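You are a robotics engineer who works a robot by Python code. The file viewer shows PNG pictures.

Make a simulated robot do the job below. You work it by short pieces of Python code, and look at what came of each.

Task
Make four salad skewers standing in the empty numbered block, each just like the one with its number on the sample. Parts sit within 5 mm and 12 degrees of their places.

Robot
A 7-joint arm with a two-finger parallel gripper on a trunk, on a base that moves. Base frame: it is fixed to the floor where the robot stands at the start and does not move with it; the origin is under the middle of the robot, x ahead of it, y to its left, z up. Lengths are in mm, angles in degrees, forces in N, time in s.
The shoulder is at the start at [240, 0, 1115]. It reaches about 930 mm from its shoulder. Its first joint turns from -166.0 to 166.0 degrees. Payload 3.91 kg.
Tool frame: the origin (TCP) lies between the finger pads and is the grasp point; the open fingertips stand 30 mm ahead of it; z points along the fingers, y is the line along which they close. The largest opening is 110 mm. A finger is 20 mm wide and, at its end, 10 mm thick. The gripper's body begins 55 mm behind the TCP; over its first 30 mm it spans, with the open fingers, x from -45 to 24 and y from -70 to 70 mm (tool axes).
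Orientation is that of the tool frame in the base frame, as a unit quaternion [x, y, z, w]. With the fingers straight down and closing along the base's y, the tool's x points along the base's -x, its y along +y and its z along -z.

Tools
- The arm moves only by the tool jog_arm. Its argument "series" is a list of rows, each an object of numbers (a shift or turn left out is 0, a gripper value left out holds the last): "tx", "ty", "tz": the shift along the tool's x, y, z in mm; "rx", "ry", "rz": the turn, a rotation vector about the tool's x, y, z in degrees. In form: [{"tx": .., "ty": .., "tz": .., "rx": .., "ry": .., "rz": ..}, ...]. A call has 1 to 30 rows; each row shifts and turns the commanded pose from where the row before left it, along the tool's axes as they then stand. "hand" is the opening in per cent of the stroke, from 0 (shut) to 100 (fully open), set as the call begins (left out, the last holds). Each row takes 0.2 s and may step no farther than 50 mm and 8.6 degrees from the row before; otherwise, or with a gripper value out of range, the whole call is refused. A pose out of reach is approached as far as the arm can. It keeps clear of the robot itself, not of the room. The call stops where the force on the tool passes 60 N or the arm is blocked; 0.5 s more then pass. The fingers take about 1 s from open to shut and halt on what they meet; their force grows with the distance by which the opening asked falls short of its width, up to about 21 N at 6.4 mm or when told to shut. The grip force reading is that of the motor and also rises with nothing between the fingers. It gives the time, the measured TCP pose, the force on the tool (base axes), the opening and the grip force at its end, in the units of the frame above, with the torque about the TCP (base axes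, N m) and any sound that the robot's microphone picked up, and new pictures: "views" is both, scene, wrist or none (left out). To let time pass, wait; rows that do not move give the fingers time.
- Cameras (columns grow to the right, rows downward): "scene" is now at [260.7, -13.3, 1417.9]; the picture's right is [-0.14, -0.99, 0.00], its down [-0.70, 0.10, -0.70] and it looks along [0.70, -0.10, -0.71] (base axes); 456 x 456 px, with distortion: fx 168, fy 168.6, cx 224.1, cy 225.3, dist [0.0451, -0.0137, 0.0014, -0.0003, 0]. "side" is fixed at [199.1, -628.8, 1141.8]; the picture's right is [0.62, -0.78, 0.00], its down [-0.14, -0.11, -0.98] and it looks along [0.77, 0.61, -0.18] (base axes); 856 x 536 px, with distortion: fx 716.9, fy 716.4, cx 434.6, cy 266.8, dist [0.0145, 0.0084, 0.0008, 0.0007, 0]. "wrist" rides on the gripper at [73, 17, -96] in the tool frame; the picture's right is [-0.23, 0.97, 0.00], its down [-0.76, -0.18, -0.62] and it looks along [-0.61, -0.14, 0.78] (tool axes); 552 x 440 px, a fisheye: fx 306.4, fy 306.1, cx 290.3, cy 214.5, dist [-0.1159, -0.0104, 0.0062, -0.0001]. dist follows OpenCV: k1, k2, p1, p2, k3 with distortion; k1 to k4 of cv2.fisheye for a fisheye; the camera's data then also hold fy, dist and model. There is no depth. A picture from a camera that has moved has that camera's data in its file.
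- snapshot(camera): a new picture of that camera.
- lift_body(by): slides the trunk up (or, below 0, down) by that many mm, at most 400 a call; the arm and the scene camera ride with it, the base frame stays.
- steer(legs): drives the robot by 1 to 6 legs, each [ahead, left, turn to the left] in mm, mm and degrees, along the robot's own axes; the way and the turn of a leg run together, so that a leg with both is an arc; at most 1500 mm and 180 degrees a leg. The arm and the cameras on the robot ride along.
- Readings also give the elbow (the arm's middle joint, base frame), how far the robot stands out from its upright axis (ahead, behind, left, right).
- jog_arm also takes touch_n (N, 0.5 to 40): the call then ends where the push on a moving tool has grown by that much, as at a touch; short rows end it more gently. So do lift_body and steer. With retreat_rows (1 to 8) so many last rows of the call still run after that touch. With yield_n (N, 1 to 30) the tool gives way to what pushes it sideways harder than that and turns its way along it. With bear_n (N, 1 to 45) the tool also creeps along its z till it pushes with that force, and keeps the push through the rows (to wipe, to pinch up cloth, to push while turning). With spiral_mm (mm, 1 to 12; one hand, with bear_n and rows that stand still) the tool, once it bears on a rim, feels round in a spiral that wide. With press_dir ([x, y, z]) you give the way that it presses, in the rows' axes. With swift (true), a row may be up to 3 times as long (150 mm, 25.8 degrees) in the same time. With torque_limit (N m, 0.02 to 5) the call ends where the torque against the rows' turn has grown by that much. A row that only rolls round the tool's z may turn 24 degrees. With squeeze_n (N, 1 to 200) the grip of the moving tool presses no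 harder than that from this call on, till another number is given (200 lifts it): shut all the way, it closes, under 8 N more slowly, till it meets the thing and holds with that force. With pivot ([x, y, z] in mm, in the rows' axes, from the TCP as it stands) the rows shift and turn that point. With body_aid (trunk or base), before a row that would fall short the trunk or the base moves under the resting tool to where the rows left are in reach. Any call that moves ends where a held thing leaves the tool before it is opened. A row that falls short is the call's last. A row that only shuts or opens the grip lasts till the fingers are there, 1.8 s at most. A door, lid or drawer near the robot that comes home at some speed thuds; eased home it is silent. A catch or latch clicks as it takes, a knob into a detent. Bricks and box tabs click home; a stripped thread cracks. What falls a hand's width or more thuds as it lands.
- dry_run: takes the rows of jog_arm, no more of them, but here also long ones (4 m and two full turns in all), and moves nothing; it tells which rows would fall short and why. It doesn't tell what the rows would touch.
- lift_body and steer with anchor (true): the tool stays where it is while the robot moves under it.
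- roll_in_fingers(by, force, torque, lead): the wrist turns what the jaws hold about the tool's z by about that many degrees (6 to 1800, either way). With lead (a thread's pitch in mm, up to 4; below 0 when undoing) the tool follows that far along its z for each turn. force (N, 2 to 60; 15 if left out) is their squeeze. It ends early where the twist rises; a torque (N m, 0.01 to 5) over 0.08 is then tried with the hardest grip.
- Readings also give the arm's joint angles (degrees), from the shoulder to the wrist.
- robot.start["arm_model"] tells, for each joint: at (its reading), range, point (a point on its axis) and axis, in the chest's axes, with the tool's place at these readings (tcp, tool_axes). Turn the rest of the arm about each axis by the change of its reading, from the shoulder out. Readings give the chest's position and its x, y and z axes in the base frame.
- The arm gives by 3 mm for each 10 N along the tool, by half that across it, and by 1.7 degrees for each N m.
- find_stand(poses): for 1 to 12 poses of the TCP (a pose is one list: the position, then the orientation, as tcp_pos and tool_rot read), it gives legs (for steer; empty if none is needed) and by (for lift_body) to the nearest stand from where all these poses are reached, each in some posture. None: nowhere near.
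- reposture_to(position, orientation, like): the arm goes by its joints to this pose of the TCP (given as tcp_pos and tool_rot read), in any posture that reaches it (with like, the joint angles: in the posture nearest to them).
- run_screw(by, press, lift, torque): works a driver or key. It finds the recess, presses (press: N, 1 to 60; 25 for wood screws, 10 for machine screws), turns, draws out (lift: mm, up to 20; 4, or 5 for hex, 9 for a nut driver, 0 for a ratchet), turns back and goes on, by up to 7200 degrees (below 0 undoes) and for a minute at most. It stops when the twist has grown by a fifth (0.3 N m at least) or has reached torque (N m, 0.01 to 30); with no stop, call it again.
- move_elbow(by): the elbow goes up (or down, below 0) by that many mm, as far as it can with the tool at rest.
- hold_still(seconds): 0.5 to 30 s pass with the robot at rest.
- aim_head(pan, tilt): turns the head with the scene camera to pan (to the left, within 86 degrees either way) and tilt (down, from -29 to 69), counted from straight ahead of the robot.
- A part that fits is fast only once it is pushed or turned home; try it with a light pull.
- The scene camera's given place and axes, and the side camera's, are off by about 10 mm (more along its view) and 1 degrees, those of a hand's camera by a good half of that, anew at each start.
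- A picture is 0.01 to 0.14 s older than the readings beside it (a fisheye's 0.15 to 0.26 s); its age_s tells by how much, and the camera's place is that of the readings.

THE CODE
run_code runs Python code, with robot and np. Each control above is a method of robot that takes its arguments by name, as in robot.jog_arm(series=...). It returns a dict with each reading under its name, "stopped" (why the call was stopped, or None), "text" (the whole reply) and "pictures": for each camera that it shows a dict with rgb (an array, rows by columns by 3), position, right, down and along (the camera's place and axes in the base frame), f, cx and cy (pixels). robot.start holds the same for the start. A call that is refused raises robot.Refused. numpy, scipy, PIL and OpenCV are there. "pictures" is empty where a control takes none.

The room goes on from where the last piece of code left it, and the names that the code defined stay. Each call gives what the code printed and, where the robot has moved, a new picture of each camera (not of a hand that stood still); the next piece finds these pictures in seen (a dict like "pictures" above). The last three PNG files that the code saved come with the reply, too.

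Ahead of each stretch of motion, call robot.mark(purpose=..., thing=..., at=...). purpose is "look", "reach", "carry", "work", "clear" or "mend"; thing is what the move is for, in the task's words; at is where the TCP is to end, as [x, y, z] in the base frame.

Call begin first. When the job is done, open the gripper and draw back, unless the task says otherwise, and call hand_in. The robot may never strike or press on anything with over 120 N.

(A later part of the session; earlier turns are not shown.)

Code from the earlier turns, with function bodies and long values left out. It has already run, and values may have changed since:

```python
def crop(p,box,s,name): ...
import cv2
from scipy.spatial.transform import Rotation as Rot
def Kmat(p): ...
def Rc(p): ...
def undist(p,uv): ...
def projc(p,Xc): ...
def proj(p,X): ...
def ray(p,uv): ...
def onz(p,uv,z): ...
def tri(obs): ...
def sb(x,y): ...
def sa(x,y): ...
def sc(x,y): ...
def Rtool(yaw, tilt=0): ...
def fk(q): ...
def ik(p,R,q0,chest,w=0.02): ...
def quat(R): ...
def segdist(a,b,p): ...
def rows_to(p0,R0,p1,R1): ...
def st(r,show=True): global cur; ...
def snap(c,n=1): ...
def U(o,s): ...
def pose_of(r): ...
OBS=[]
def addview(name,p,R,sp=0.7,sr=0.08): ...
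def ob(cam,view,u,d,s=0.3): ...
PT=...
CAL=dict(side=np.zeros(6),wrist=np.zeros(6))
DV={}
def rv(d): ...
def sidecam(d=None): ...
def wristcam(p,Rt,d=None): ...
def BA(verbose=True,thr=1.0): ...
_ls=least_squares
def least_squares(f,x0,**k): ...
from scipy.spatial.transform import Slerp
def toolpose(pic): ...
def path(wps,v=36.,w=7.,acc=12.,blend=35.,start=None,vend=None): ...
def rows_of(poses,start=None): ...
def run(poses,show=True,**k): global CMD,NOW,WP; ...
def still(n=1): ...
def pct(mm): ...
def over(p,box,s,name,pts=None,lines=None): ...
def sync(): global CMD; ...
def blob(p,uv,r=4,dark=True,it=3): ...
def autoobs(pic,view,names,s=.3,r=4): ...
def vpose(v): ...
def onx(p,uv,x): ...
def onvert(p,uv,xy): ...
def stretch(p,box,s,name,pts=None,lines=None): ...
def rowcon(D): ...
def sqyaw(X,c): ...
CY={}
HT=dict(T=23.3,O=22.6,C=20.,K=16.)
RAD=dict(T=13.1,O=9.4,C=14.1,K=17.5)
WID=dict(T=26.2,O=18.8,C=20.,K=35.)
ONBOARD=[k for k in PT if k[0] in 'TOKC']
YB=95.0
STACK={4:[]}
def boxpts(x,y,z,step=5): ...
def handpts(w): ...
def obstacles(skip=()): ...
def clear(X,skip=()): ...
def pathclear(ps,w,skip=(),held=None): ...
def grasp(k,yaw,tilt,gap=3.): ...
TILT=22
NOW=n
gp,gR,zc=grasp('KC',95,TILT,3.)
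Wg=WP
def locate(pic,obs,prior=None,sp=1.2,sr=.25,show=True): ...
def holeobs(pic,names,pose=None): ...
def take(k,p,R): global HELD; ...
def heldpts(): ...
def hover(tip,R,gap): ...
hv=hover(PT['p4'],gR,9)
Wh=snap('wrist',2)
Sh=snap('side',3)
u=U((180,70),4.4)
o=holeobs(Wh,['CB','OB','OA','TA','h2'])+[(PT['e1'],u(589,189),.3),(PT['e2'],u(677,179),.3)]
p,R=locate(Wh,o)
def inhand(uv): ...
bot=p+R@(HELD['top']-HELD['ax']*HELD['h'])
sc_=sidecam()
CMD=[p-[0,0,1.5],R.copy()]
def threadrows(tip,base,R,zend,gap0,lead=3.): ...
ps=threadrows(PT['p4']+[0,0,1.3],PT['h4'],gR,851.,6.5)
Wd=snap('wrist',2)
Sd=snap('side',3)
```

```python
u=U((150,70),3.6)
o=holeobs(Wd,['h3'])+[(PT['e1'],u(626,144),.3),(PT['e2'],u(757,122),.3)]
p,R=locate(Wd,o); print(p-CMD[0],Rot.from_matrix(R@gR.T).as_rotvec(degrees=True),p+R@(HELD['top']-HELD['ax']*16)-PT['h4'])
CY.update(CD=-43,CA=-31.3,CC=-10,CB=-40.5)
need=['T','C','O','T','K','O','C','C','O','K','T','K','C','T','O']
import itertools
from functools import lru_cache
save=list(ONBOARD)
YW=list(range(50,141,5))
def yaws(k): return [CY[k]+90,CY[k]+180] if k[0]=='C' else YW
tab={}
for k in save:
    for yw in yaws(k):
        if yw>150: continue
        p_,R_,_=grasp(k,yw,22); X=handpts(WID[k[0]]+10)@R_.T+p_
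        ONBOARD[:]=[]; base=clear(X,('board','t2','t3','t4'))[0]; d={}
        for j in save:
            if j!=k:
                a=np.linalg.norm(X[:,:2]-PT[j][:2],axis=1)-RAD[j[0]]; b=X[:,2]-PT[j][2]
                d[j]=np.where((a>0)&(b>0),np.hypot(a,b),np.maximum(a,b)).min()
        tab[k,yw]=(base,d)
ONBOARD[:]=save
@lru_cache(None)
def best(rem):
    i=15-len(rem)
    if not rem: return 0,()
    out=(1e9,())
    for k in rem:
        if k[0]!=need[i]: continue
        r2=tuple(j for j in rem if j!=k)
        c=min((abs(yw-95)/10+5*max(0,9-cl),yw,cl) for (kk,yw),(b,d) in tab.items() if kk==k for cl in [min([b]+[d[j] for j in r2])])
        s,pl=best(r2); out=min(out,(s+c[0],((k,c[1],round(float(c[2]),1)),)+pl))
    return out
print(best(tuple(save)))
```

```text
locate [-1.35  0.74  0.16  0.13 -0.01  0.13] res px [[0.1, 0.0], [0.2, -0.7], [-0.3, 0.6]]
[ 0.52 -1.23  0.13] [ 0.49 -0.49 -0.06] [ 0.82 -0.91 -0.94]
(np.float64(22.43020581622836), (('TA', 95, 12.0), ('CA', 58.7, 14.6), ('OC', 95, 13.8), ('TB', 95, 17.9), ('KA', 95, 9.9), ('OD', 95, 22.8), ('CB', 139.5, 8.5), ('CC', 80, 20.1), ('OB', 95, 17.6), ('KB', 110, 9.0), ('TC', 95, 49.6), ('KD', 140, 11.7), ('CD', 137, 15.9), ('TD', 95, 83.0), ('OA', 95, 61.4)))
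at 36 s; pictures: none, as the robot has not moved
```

```python
CMD=[p.copy(),R.copy()]
TIPZ=958.
def release(i,w,extra=0):
    global WT,ST,PTIP
    k=HELD['k']; p0,R0=CMD
    low=(handpts(w)@R0.T)[:,2].min()
    top=np.r_[p0[:2],TIPZ+9-low]
    STACK[i].append(k)
    robot.mark(purpose='clear',thing=NAME[k[0]],at=list(top))
    r=run(still(1)+path([(top,R0)],v=32,acc=11),hand=pct(w))
    WT=snap('wrist',2); ST=snap('side',3); PTIP=(CMD[0].copy(),CMD[1].copy())
NAME=dict(T='tomato',O='olive',C='cheese cube',K='cucumber slice')
def approach(k,yaw,go=True,via=None):
    global gp,gR,WA,PART
    PART=(k,yaw)
    gp,gR,zc=grasp(k,yaw,TILT); pre=gp+[0,0,30]; w=WID[k[0]]+10
    p0,R0=CMD; d=pre-p0; d[2]=0; L=np.linalg.norm(d); d/=L
    sl=Slerp([0,1],Rot.from_matrix([R0,gR]))
    if via is None:
        y1=p0[1]-min(p0[1]-10,400) if p0[1]>110 else None
        via=[(p0+[-6,-45,3],R0)] if y1 is None else [(np.array([PT['h4'][0]-2,35,p0[2]+3]),R0)]
    wps=via+[(pre-d*12+[0,0,32],gR),(pre,gR)]
    ps=path(wps,v=42,w=8,blend=[28]*len(via)+[18])
    cl=pathclear(ps,w+4); dr=robot.dry_run(series=rows_of(ps))['text']
    print(len(ps),'clear',[(int(a),b) for a,b in cl],dr)
    if not go or min(cl)[0]<4 or dr!='every row is in reach': print('NOT MOVED'); return
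    robot.mark(purpose='reach',thing=NAME[k[0]],at=list(gp))
    run(ps,hand=pct(w)); WA=snap('wrist',2)
release(4,45)
wc=wristcam(*NOW); sc_=sidecam()
over(WT,(220,90,380,300),5,'a.png',{k:proj(wc,PT[k])[0] for k in ('e1','e2','h3','h2','p4')}); stretch(ST,(360,245,410,345),10,'b.png',{'p4':proj(sc_,PT['p4'])[0]})
approach('TA',95,go=False)
```

```text
t 38.7 tcp [961.2, 86.0, 998.8] [0.723, -0.664, 0.142, 0.125] F [0.5, -0.2, -0.1] T [0.01, -0.01, 0.02] w 45.1 ff 0.1 q [-69.9, 97.4, 91.0, 102.4, 65.3, 74.3, 55.8] elb [632.1, 327.0, 1200.9] chest [375.2, -0.2, 1155.1] STOP None
   rows 8 now [961.66  87.67 998.24] now-cmd [ 0.56  1.65 -0.64] [-0.19  0.04 -0.09]
    ["joints allow a turn about the tool's z of: [120.0, -240.0]"]
11 clear [(18, 'rod4'), (22, 'rod4'), (27, 'rod4'), (35, 'rod4'), (45, 'rod4'), (50, 'sam4'), (50, 'sam4'), (48, 'TA'), (31, 'TA'), (16, 'TA'), (12, 'TA')] every row is in reach
NOT MOVED
at 39 s; pictures: scene, wrist, side, a.png, b.png
```

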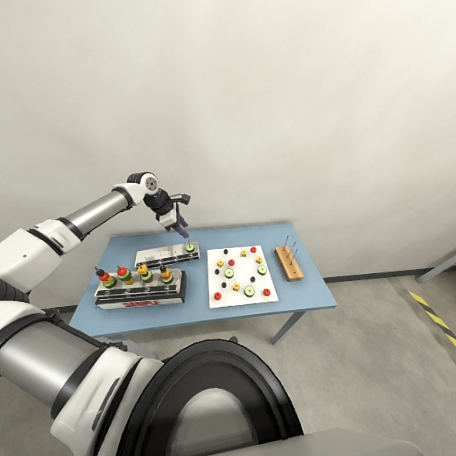

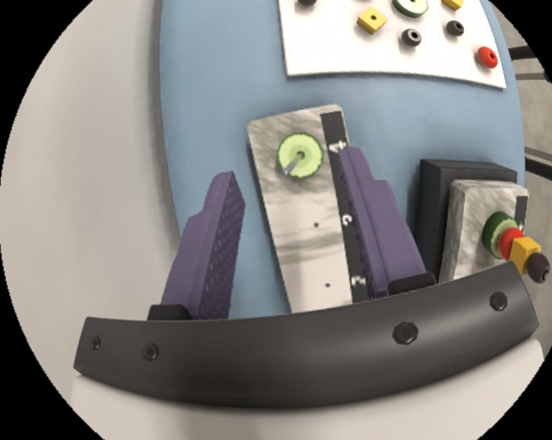

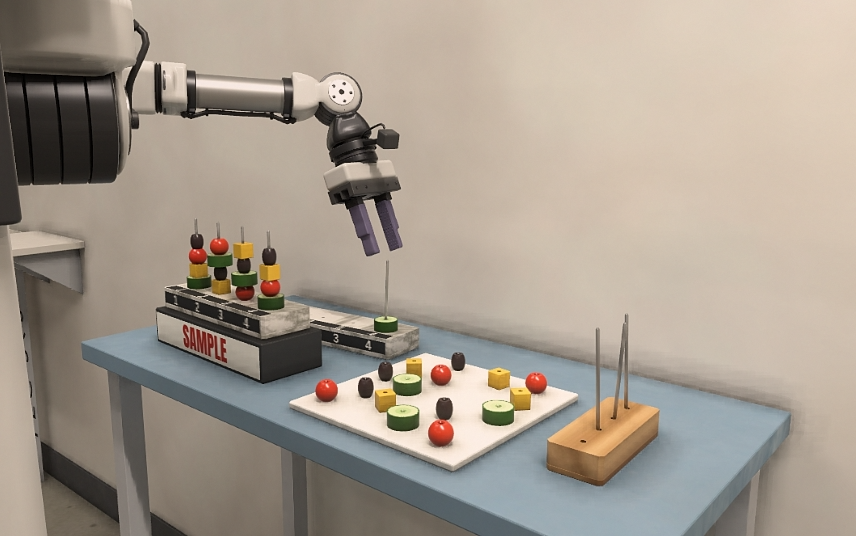

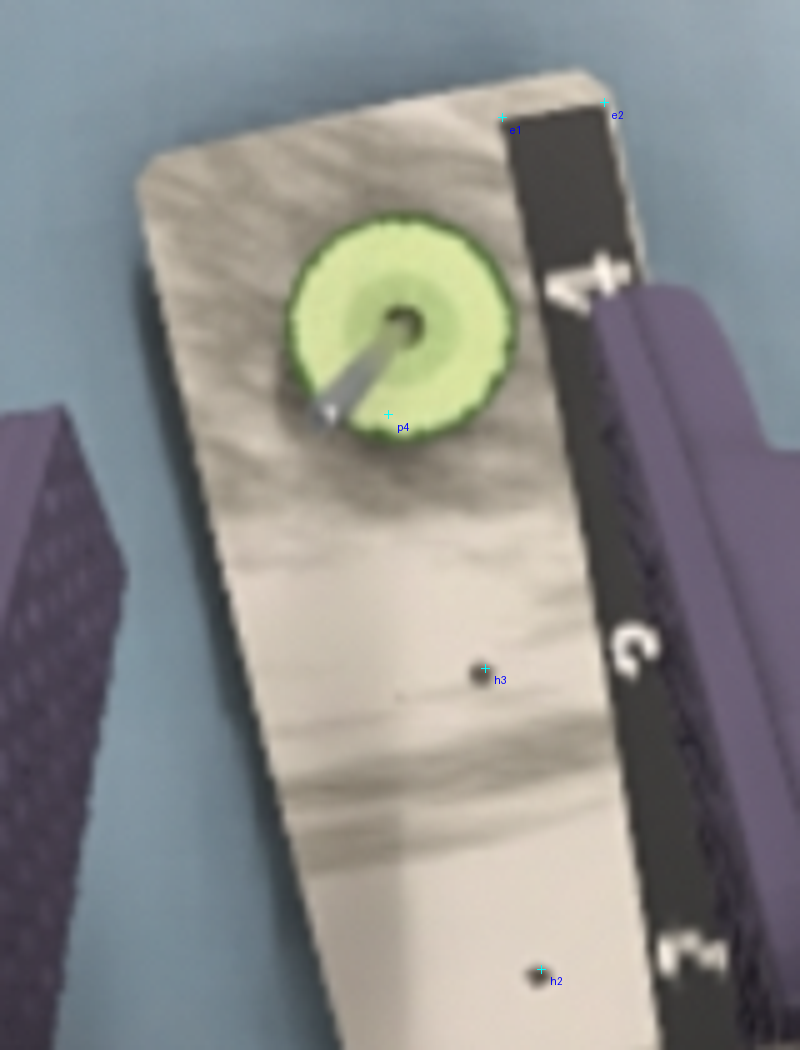

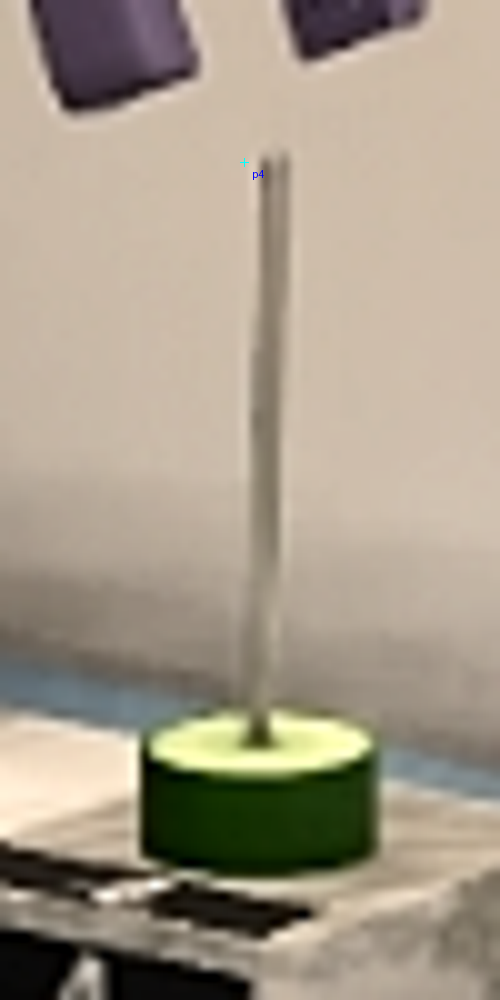

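```python
def corner(pic,uv,w=3):
    g=cv2.cvtColor(pic['rgb'],cv2.COLOR_RGB2GRAY).astype(np.float32)
    c=np.array([[uv]],np.float32); cv2.cornerSubPix(g,c,(w,w),(-1,-1),(3,40,.01)); return c[0,0].astype(float)
def gripmask(w,extra=None):
    m=np.zeros((440,552),np.uint8); wc=wristcam(np.zeros(3),np.eye(3))
    for s in (1,-1):
        q=proj(wc,boxpts((-12,12),(s*(w/2-1),s*(w/2+18)),(-55,32),8)); cv2.fillConvexPoly(m,cv2.convexHull(q.astype(np.int32)),1)
    cv2.fillPoly(m,[np.array([(60,305),(290,305),(400,280),(520,250),(552,300),(552,440),(0,440)],np.int32)],1)
    if extra is not None: cv2.fillConvexPoly(m,cv2.convexHull(proj(wc,extra).astype(np.int32)),1)
    yy,xx=np.mgrid[:440,:552]; m[np.hypot(xx-290,yy-214)>275]=1
    return m
def cylpts(xy,r_,z0,z1):
    th=np.linspace(0,2*np.pi,16); return np.vstack([np.c_[xy[0]+r_*np.cos(th),xy[1]+r_*np.sin(th),np.full(16,z)] for z in (z0,z1)])
def staticobs(pic,pose=None):
    pose=pose or toolpose(pic); wc=wristcam(*pose); m=cv2.dilate(gripmask(cur['width'],heldpts() if HELD and HELD['k'] not in sum(STACK.values(),[]) else None),np.ones((7,7)))
    for i in STACK: cv2.fillConvexPoly(m,cv2.convexHull(proj(wc,cylpts(PT['h%d'%i],19 if STACK[i] else 6,852,960 if len(STACK[i])>1 or not STACK[i] else 880)).astype(np.int32)),1)
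    def vis(k):
        q=proj(wc,PT[k])[0]; return 8<q[0]<544 and 8<q[1]<432 and not m[int(q[1]),int(q[0])]
    o=holeobs(pic,[k for k in ONBOARD+['h%d'%i for i in (1,2,3,4) if i not in STACK] if vis(k)],pose)
    for k in ('e1','e3'):
        if k in PT and vis(k): o.append((PT[k],corner(pic,proj(wc,PT[k])[0]),.3))
    return o
def settip(i,uv,uvs=None):
    global REF
    p,R=REF['pose']; wc=wristcam(p,R)
    X=onz(wc,uv,TIPZ-.5)[0]; PT['p%d'%i]=X; print('tip',X,'lean',X-PT['h%d'%i],'side res px',None if uvs is None else proj(sidecam(),X)[0]-uvs)
def setref(i):
    global REF
    pose=locate(WT,staticobs(WT)); REF=dict(pic=WT,pose=pose,w=cur['width'],i=i); print('ref-cmd',pose[0]-PTIP[0])
setref(4)
settip(4,U((220,90),5)(329,414),U((360,245),10)(274,160))
approach('TA',95)
wc=wristcam(*NOW)
over(WA,(100,0,480,300),3.4,'a.png',{k:proj(wc,PT[k])[0] for k in ONBOARD})
```

```text
locate [-0.9  -0.92 -0.99 -0.01 -0.06  0.01] res px [[-0.7, -0.0], [-0.2, -0.4], [-0.0, 0.1], [-0.0, 0.1], [-0.1, -0.0], [0.1, 0.1], [0.2, -0.1]]
ref-cmd [-0.34  0.74 -1.62]
tip [964.33  74.97 957.5 ] lean [  3.12  -2.96 105.5 ] side res px [ 0.17 -0.68]
11 clear [(18, 'rod4'), (22, 'rod4'), (27, 'rod4'), (35, 'rod4'), (45, 'rod4'), (50, 'sam4'), (50, 'sam4'), (48, 'TA'), (31, 'TA'), (16, 'TA'), (12, 'TA')] every row is in reach
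t 41.3 tcp [749.2, -13.3, 898.8] [0.723, -0.663, 0.143, 0.131] F [0.6, 0.3, -0.6] T [0.01, -0.01, 0.03] w 36.3 ff 0.0 q [-83.9, 96.0, 106.6, 145.1, 89.6, 55.3, 27.9] elb [546.1, 354.7, 1182.4] chest [375.3, -0.2, 1155.1] STOP None
   rows 11 now [748.46 -11.95 897.8 ] now-cmd [-0.4   0.96  2.87] [-0.41  0.05  0.02]
    ["joints allow a turn about the tool's z of: [140.0, -200.0]"]
at 41 s; pictures: scene, wrist, side, a.png
```

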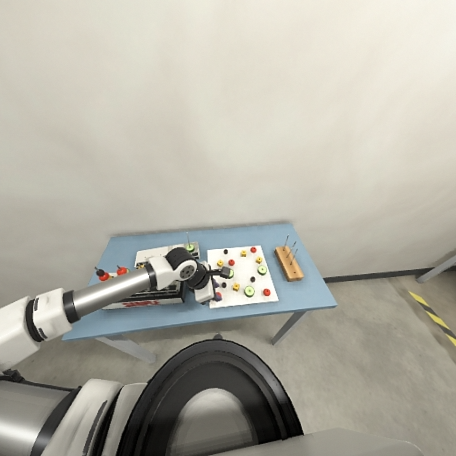

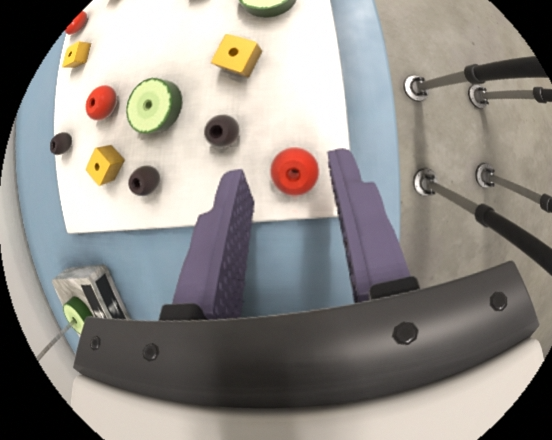

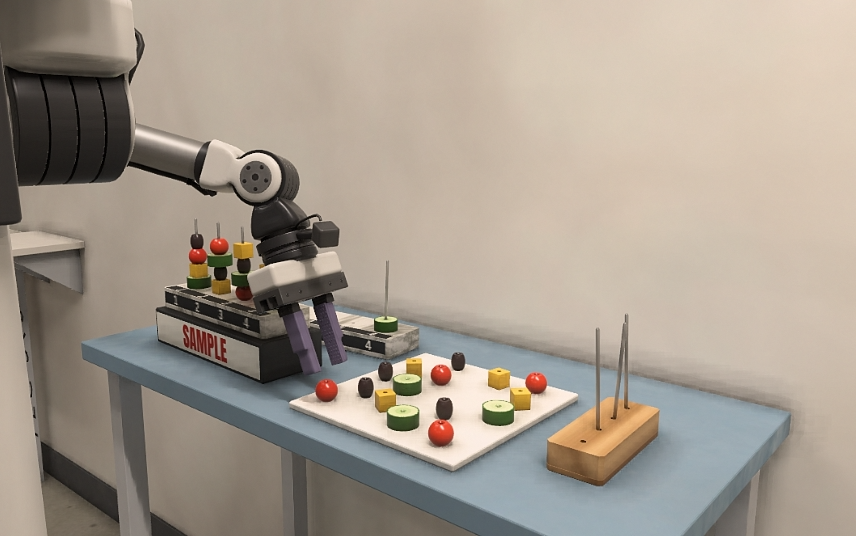

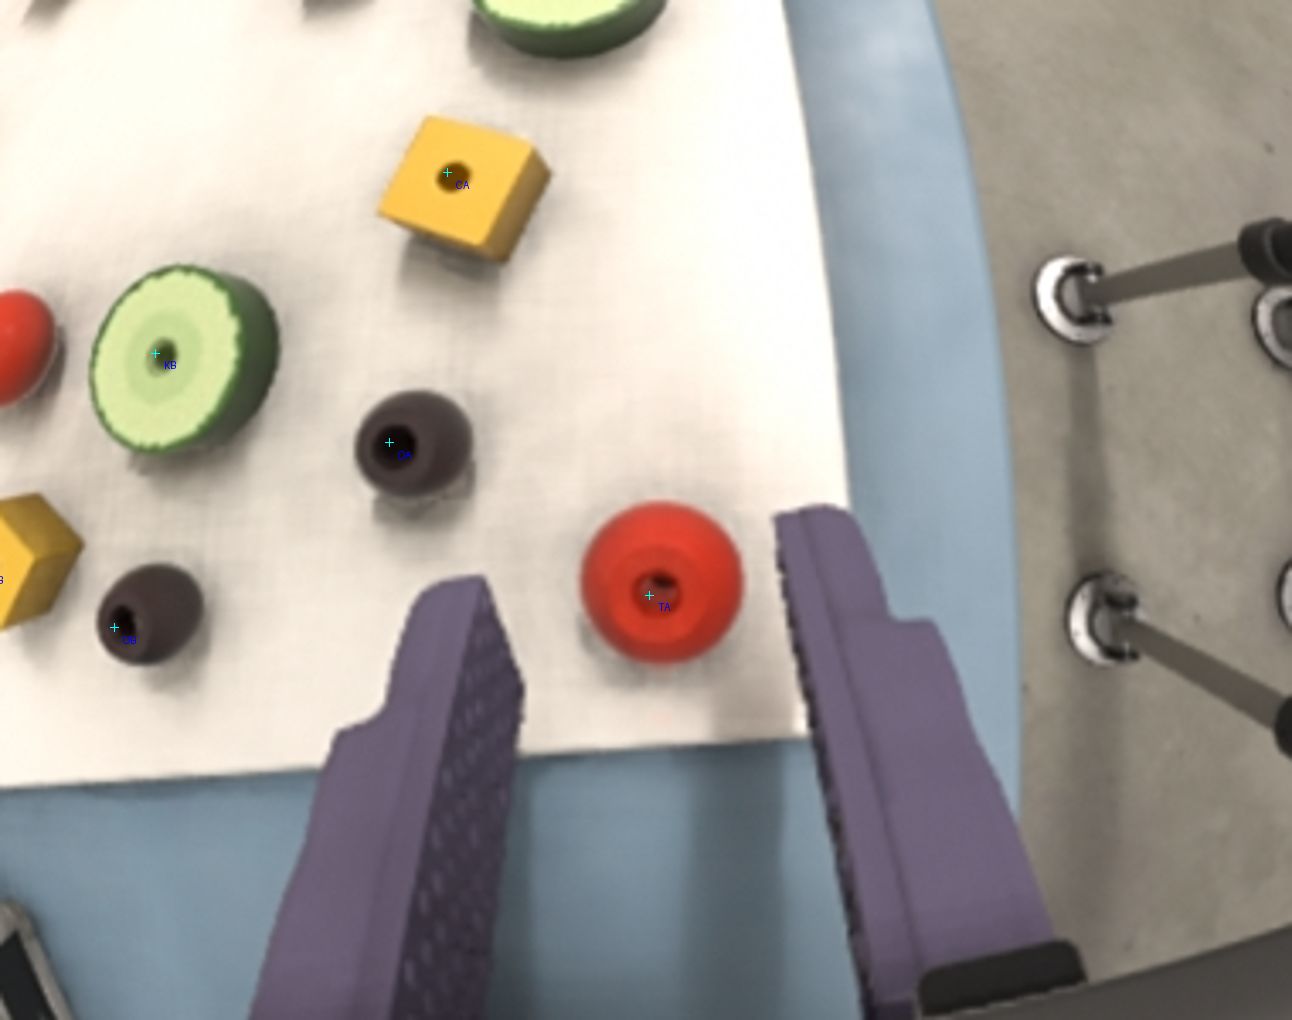

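```python
NV=10
def addBA(pic,manual,skip=(),thr=1.0):
    global NV
    v='v%d'%NV; NV+=1; addview(v,*toolpose(pic),1.1,.25)
    o=staticobs(pic); 
    for X,uv,s in o:
        k=[k for k in PT if PT[k] is X][0]
        if k not in manual and k not in skip: OBS.append(('wrist',v,k,uv,s))
    for k,uv in manual.items(): OBS.append(('wrist',v,k,np.array(uv),.3))
    BA(False); p,R=vpose(v); wc=wristcam(p,R)
    print(v,DV[v],'wristcal',CAL['wrist'],{o[2]:(proj(wc,PT[o[2]])[0]-o[3]).round(1).tolist() for o in OBS if o[1]==v})
    return p,R
OBS[:]=[o for o in OBS if o[2]!='p4']
u=U((100,0),3.4)
p,R=addBA(WA,dict(TA=u(656,591),OA=u(395,447),KB=u(163,357),CA=u(453,177)))
print(p-CMD[0],PT['TA'])
def descend(p,R,gap=2.6):
    global CMD,gp,gR,Wg
    CMD=[p.copy(),R.copy()]; k,yaw=PART
    gp,gR,zc=grasp(k,yaw,TILT,gap)
    ps=path([(gp+[0,0,15],gR),(gp,gR)],v=10,acc=5,blend=8)
    cl=min(pathclear(ps,cur['width'],('board',))); print('clear',cl)
    robot.mark(purpose='reach',thing=NAME[k[0]],at=list(gp))
    run(ps); Wg=snap('wrist',2)
    wc=wristcam(*CMD); over(Wg,(210,110,370,260),6,'a.png',{k:proj(wc,PT[k])[0]})
descend(p,R)
```

```text
v10 [ 0.2  -0.01  1.39 -0.13 -0.12 -0.04] wristcal [-2.36 -1.54  8.49 -0.04  0.82 -0.11] {'OB': [-0.1, 0.3], 'CB': [-0.1, 0.0], 'TC': [-0.8, 0.3], 'OC': [-0.1, -0.5], 'e1': [0.1, 0.0], 'TA': [-0.1, 0.1], 'OA': [0.0, -0.1], 'KB': [0.1, -0.2], 'CA': [0.0, 0.1]}
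[-0.2   0.95  4.26] [749.14 -22.52 853.45]
clear (np.float64(5.0), 'TA')
t 43.0 tcp [749.0, -15.7, 861.4] [0.724, -0.664, 0.141, 0.128] F [0.3, -0.2, 0.4] T [-0.01, 0.0, 0.0] w 36.3 ff 0.1 q [-81.6, 93.4, 113.1, 143.5, 97.1, 53.5, 25.9] elb [560.4, 350.7, 1160.7] chest [375.3, -0.3, 1155.1] STOP None
   rows 6 now [749.13 -14.33 861.01] now-cmd [ 0.78 -0.87 -3.3 ] [ 0.1  -0.02 -0.04]
    ["joints allow a turn about the tool's z of: [140.0, -200.0]"]
at 43 s; pictures: scene, wrist, side, a.png
```

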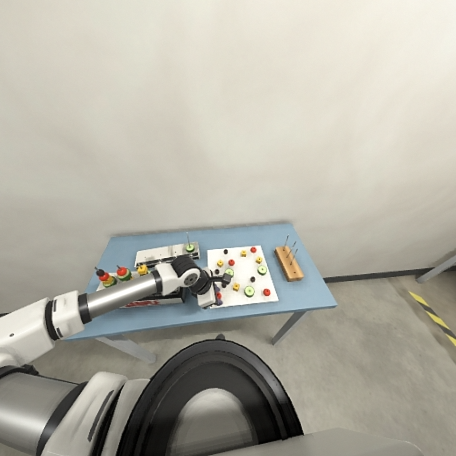

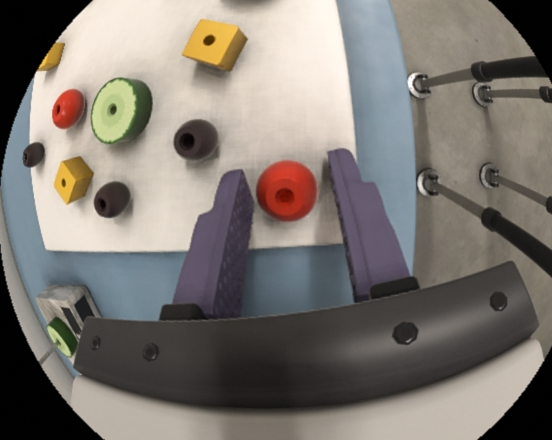

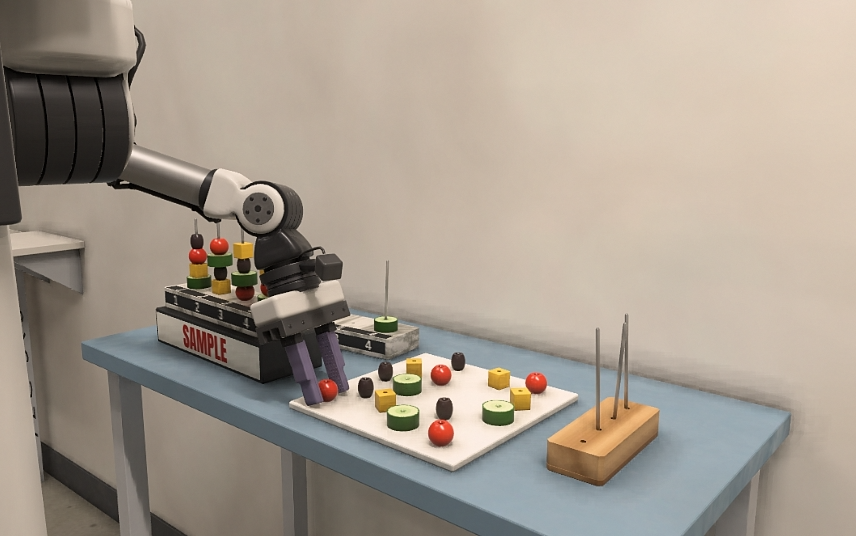

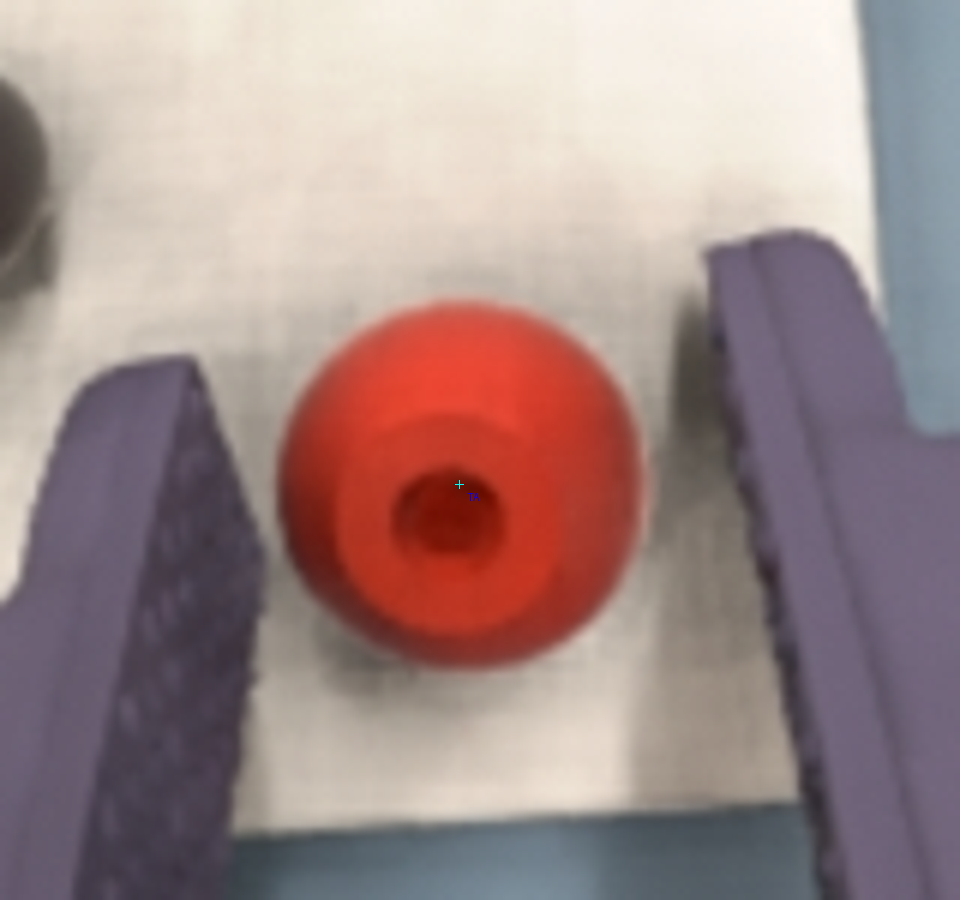

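```python
def carry(i,uv,sq=14,gap=8,via=None):
    global CMD,hv,hR,Wh,Sh
    k,yaw=PART
    o=[x for x in staticobs(Wg) if x[0] is not PT[k]]+[(PT[k],np.array(uv),.3)]
    p,R=locate(Wg,o,sp=1.6); print('grasp off',p-gp)
    take(k,p,R); CMD=[p.copy(),R.copy()]
    hR=Rtool(YB,TILT); hv=hover(PT['p%d'%i]+[0,0,.5],hR,gap)
    if via is None:
        ent=np.array([hv[0]-12,hv[1]-42,hv[2]+16]) if i==4 else np.array([PT['h4'][0]-10,45,hv[2]+14])
        via=[(ent,hR)]
        if p[0]<860 and p[1]>-120: via=[(np.array([850,p[1]*.6+5,975.]),Slerp([0,1],Rot.from_matrix([R,hR]))(.6).as_matrix())]+via
    ps=still(1)+path([(p+[0,0,50],gR)]+via+[(hv+[0,0,13],hR),(hv,hR)],v=40,w=8,blend=[25]+[40]*len(via)+[9])
    cl=pathclear(ps,WID[k[0]],('board',),heldpts()); dr=robot.dry_run(series=rows_of(ps))['text']
    print(len(ps),'clear',[(int(a),b) for a,b in cl],dr)
    assert min(cl)[0]>3 and dr=='every row is in reach'
    robot.mark(purpose='carry',thing=NAME[k[0]],at=list(hv))
    run(ps+[ps[-1]],hand=0,squeeze_n=sq)
    Wh=snap('wrist',2);Sh=snap('side',3); showhover(i)
def trackobs(pic):
    g0=cv2.cvtColor(REF['pic']['rgb'],cv2.COLOR_RGB2GRAY); g1=cv2.cvtColor(pic['rgb'],cv2.COLOR_RGB2GRAY)
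    w0=wristcam(*REF['pose']); w1=wristcam(*toolpose(pic))
    m=gripmask(REF['w'])|gripmask(cur['width'],heldpts())
    for i in STACK: cv2.fillConvexPoly(m,cv2.convexHull(proj(w0,np.vstack([cylpts(PT['h%d'%i],20,852,852+sum(HT[k[0]] for k in STACK[i])),cylpts(PT['h%d'%i],7,852,960)])).astype(np.int32)),1)
    m=cv2.dilate(m,np.ones((21,21)))
    c=cv2.goodFeaturesToTrack(g0,200,.004,7,mask=(1-m).astype(np.uint8),blockSize=5).reshape(-1,2)
    Xb=onz(w0,c,852.); Y=(Xb[:,:2]-(953,171))@rv([0,0,5])[:2,:2]; inb=(np.abs(Y)<(46,141)).all(1)
    Xo=onz(w0,c,842.); Y=(Xo[:,:2]-(841,-116)); ino=(np.abs(Y)<(132,132)).all(1)&~inb
    X=np.where(inb[:,None],Xb,Xo)[inb|ino]; c=c[inb|ino]
    def nz(g): g=g.astype(np.float32); return np.clip(128+260*(g/(cv2.GaussianBlur(g,(0,0),6)+8)-.93),0,255).astype(np.uint8)
    a,b=nz(g0),nz(g1); kw=dict(winSize=(15,15),maxLevel=1,flags=cv2.OPTFLOW_USE_INITIAL_FLOW,criteria=(3,50,.005))
    c1,s1,_=cv2.calcOpticalFlowPyrLK(a,b,c.astype(np.float32),proj(w1,X).astype(np.float32),**kw)
    c0,s0,_=cv2.calcOpticalFlowPyrLK(b,a,c1,c.astype(np.float32).copy(),**kw)
    ok=(s1[:,0]>0)&(s0[:,0]>0)&(np.linalg.norm(c0-c,axis=1)<.3)
    return [(x,u_,.35) for x,u_ in zip(X[ok],c1[ok].astype(float))]
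def showhover(i):
    global HP
    p1,R1=locate(Wh,staticobs(Wh),sp=1.6)
    o=trackobs(Wh); p,R=locate(Wh,o,sp=1.6,show=False)
    e=np.linalg.norm(proj(wristcam(p,R),[x[0] for x in o])-[x[1] for x in o],axis=1); o=[x for x,ee in zip(o,e) if ee<.8]
    p,R=locate(Wh,o,sp=1.6,show=False); HP=(p,R)
    b=HELD['top']-HELD['ax']*HELD['h']
    print('tracked',len(o),'of',len(e),'med',np.median(e).round(2),'tip-bot by holes',PT['p%d'%i]-p1-R1@b,'by tracking',PT['p%d'%i]-p-R@b,'rot',Rot.from_matrix(R@hR.T).as_rotvec(degrees=True))
    drawhover(i)
def drawhover(i):
    p,R=HP; w0=wristcam(np.zeros(3),np.eye(3)); sc_=sidecam()
    over(Wh,(230,130,350,250),8,'a.png',{'top':proj(w0,HELD['top'])[0],'c':proj(w0,HELD['top']-HELD['ax']*HELD['h']/2)[0]})
    c=proj(sc_,PT['p%d'%i])[0].round().astype(int); global SB; SB=(c[0]-25,c[1]-35,c[0]+25,c[1]+15)
    H=heldpts(); k=HELD['k'][0]
    if k=='C':
        a=HELD['ax']; e1=np.cross(a,[0,1,0.]); e1/=np.linalg.norm(e1); e2=np.cross(a,e1); sq=np.array([e1+e2,e1-e2,-e1-e2,e2-e1,e1+e2])*10
        L=[HELD['top']+sq,HELD['top']-a*20+sq]
    elif k=='K': L=[H[:16],H[16:32]]
    else: L=[(H[:16]+H[16:32])/2]
    L.append(np.array([HELD['top'],H[-1]]))
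    over(Sh,SB,18,'b.png',{'tip':proj(sc_,PT['p%d'%i])[0]},[proj(sc_,l@R.T+p) for l in L])
carry(4,U((210,110),6)(449,520))
```

```text
locate [-1.48 -0.87  0.91 -0.03 -0.13 -0.  ] res px [[-0.3, 0.9], [-0.5, 0.2], [0.1, -0.1], [-0.4, 0.4], [0.2, -0.1], [-0.6, 0.3], [-0.0, -0.1]]
grasp off [-0.7  -1.73 -2.39]
top in tool [ 3.72 -0.83 10.64] axis [ 0.37 -0.   -0.93]
13 clear [(12, 'OA'), (12, 'OA'), (17, 'OA'), (27, 'OA'), (41, 'OA'), (59, 'sam4'), (65, 'rod4'), (62, 'rod4'), (52, 'rod4'), (34, 'rod4'), (21, 'rod4'), (14, 'rod4'), (8, 'rod4')] every row is in reach
t 46.6 tcp [965.9, 81.0, 994.7] [0.724, -0.663, 0.137, 0.131] F [-0.1, 0.4, -0.1] T [0.01, 0.03, -0.02] w 25.7 ff 12.6 q [-68.5, 96.9, 91.3, 101.2, 65.3, 74.8, 55.3] elb [636.9, 320.3, 1197.5] chest [375.2, -0.3, 1155.1] STOP None
   rows 14 now [965.72  82.2  996.62] now-cmd [ 2.01 -0.2  -1.15] [ 0.11  0.38 -0.03]
    ["joints allow a turn about the tool's z of: [120.0, -240.0]"]
locate [-0.    0.16  0.54 -0.02  0.03 -0.06] res px [[-0.1, -0.1], [0.3, -0.4], [0.1, 0.1], [-0.1, 0.0]]
tracked 46 of 52 med 0.22 tip-bot by holes [-1.77 -0.01 -7.87] by tracking [-2.01  0.39 -8.82] rot [ 0.31  0.54 -0.07]
at 47 s; pictures: scene, wrist, side, a.png, b.png
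```

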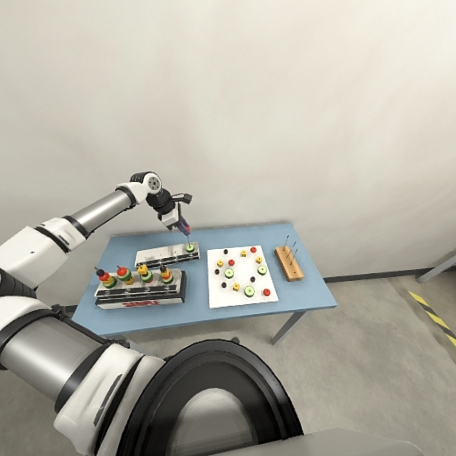

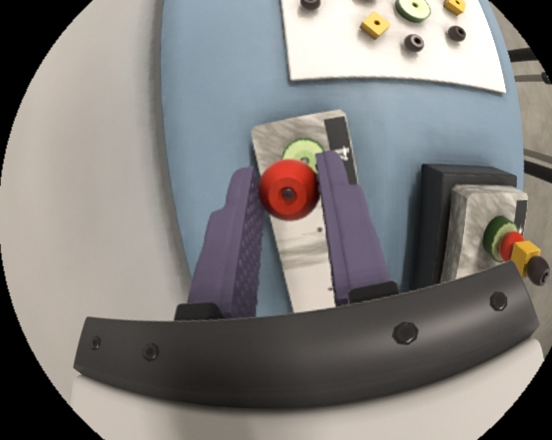

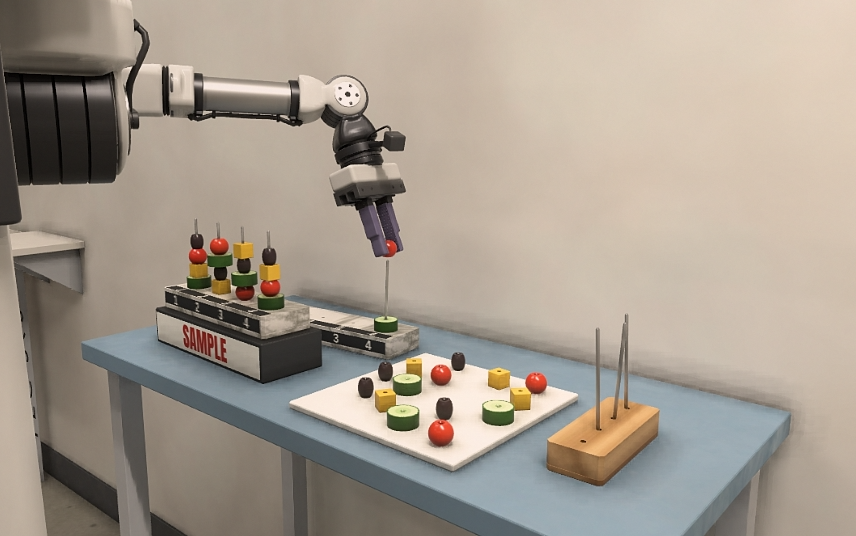

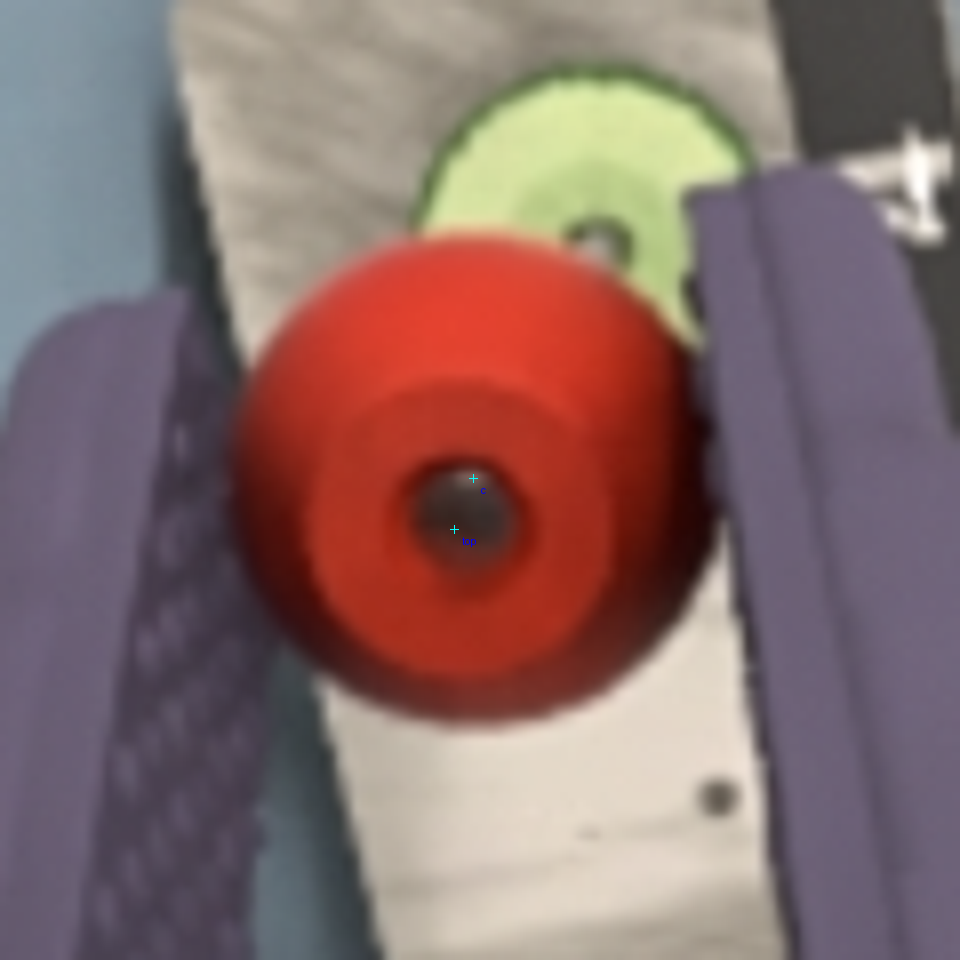

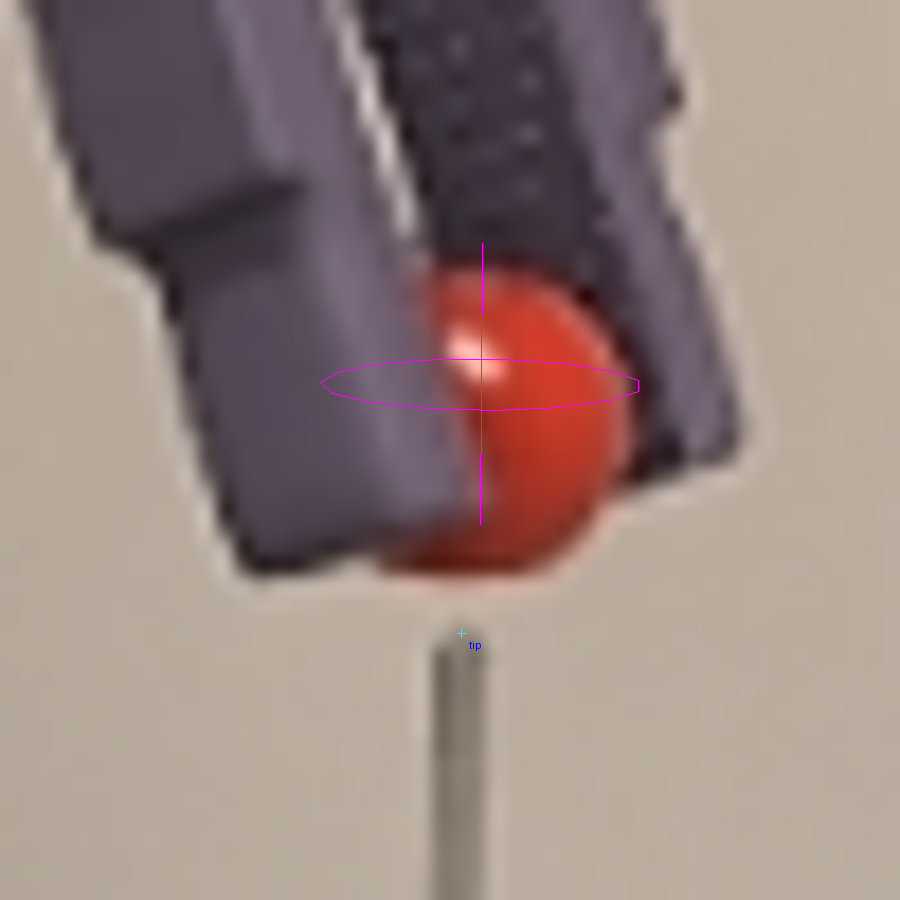

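```python
UH=U((230,130),8)
def thread(i,uvtop=None,dz=0,dxy=(0,0),touch=3.5,press=1.5):
    global CMD,Wd,Sd
    if uvtop is not None:
        old=HELD['top'].copy(); HELD['top']=inhand(UH(*uvtop))
    p,R=HP; p=p+[dxy[0],dxy[1],dz]; CMD=[p.copy(),R.copy()]
    tip=PT['p%d'%i]+[0,0,.5]; bot=p+R@(HELD['top']-HELD['ax']*HELD['h']); print('tip-bot',tip-bot)
    zend=852.+sum(HT[k[0]] for k in STACK[i])-press
    ps=threadrows(tip,PT['h%d'%i]+[-.3,.8,0],hR,zend,bot[2]-tip[2])
    cl=pathclear(ps,WID[HELD['k'][0]],('rod%d'%i,'on%d'%i,'blk')); print(len(ps),min(cl))
    robot.mark(purpose='carry',thing=NAME[HELD['k'][0]],at=list(ps[-1][0]))
    r=run(ps,touch_n=touch)
    print('bottom z by reading',(NOW[0]+NOW[1]@(HELD['top']-HELD['ax']*HELD['h']))[2],'stack top',zend+press)
    Wd=snap('wrist',2);Sd=snap('side',3)
    c=proj(sidecam(),PT['h%d'%i])[0].round().astype(int)
    crop(Wd,(170,90,410,330),4,'a.png'); crop(Sd,(c[0]-45,c[1]-95,c[0]+45,c[1]+20),9,'b.png')
thread(4,(461,527),dz=-3)
```

```text
top in tool [ 3.77  0.31 10.66] was [ 3.72 -0.03 10.64]
tip-bot [-1.67  0.47 -5.33]
17 (np.float64(49.6), 'samblk')
t 52.2 tcp [960.8, 85.8, 899.5] [0.723, -0.663, 0.145, 0.131] F [-1.4, 0.4, 0.0] T [0.01, 0.02, -0.01] w 25.7 ff 12.4 q [-69.0, 89.7, 99.3, 101.4, 73.1, 67.8, 57.7] elb [636.4, 327.0, 1145.9] chest [375.2, -0.3, 1155.0] STOP stopped in row 17: the force on the tool changed by as much as was asked; the commanded pose now lies on the row's line, as far along as the tool got
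   rows 17 now [961.04  86.32 900.73] now-cmd [-0.04  0.66  2.47] [-0.42 -0.11 -0.06]
    ["joints allow a turn about the tool's z of: [110.0, -260.0]", "stopped in row 17: the force on the tool changed by as much as was asked; the commanded pose now lies on the row's line, as far along as the tool got"]
bottom z by reading 869.022608372617 stack top 868.0
at 52 s; pictures: scene, wrist, side, a.png, b.png
```

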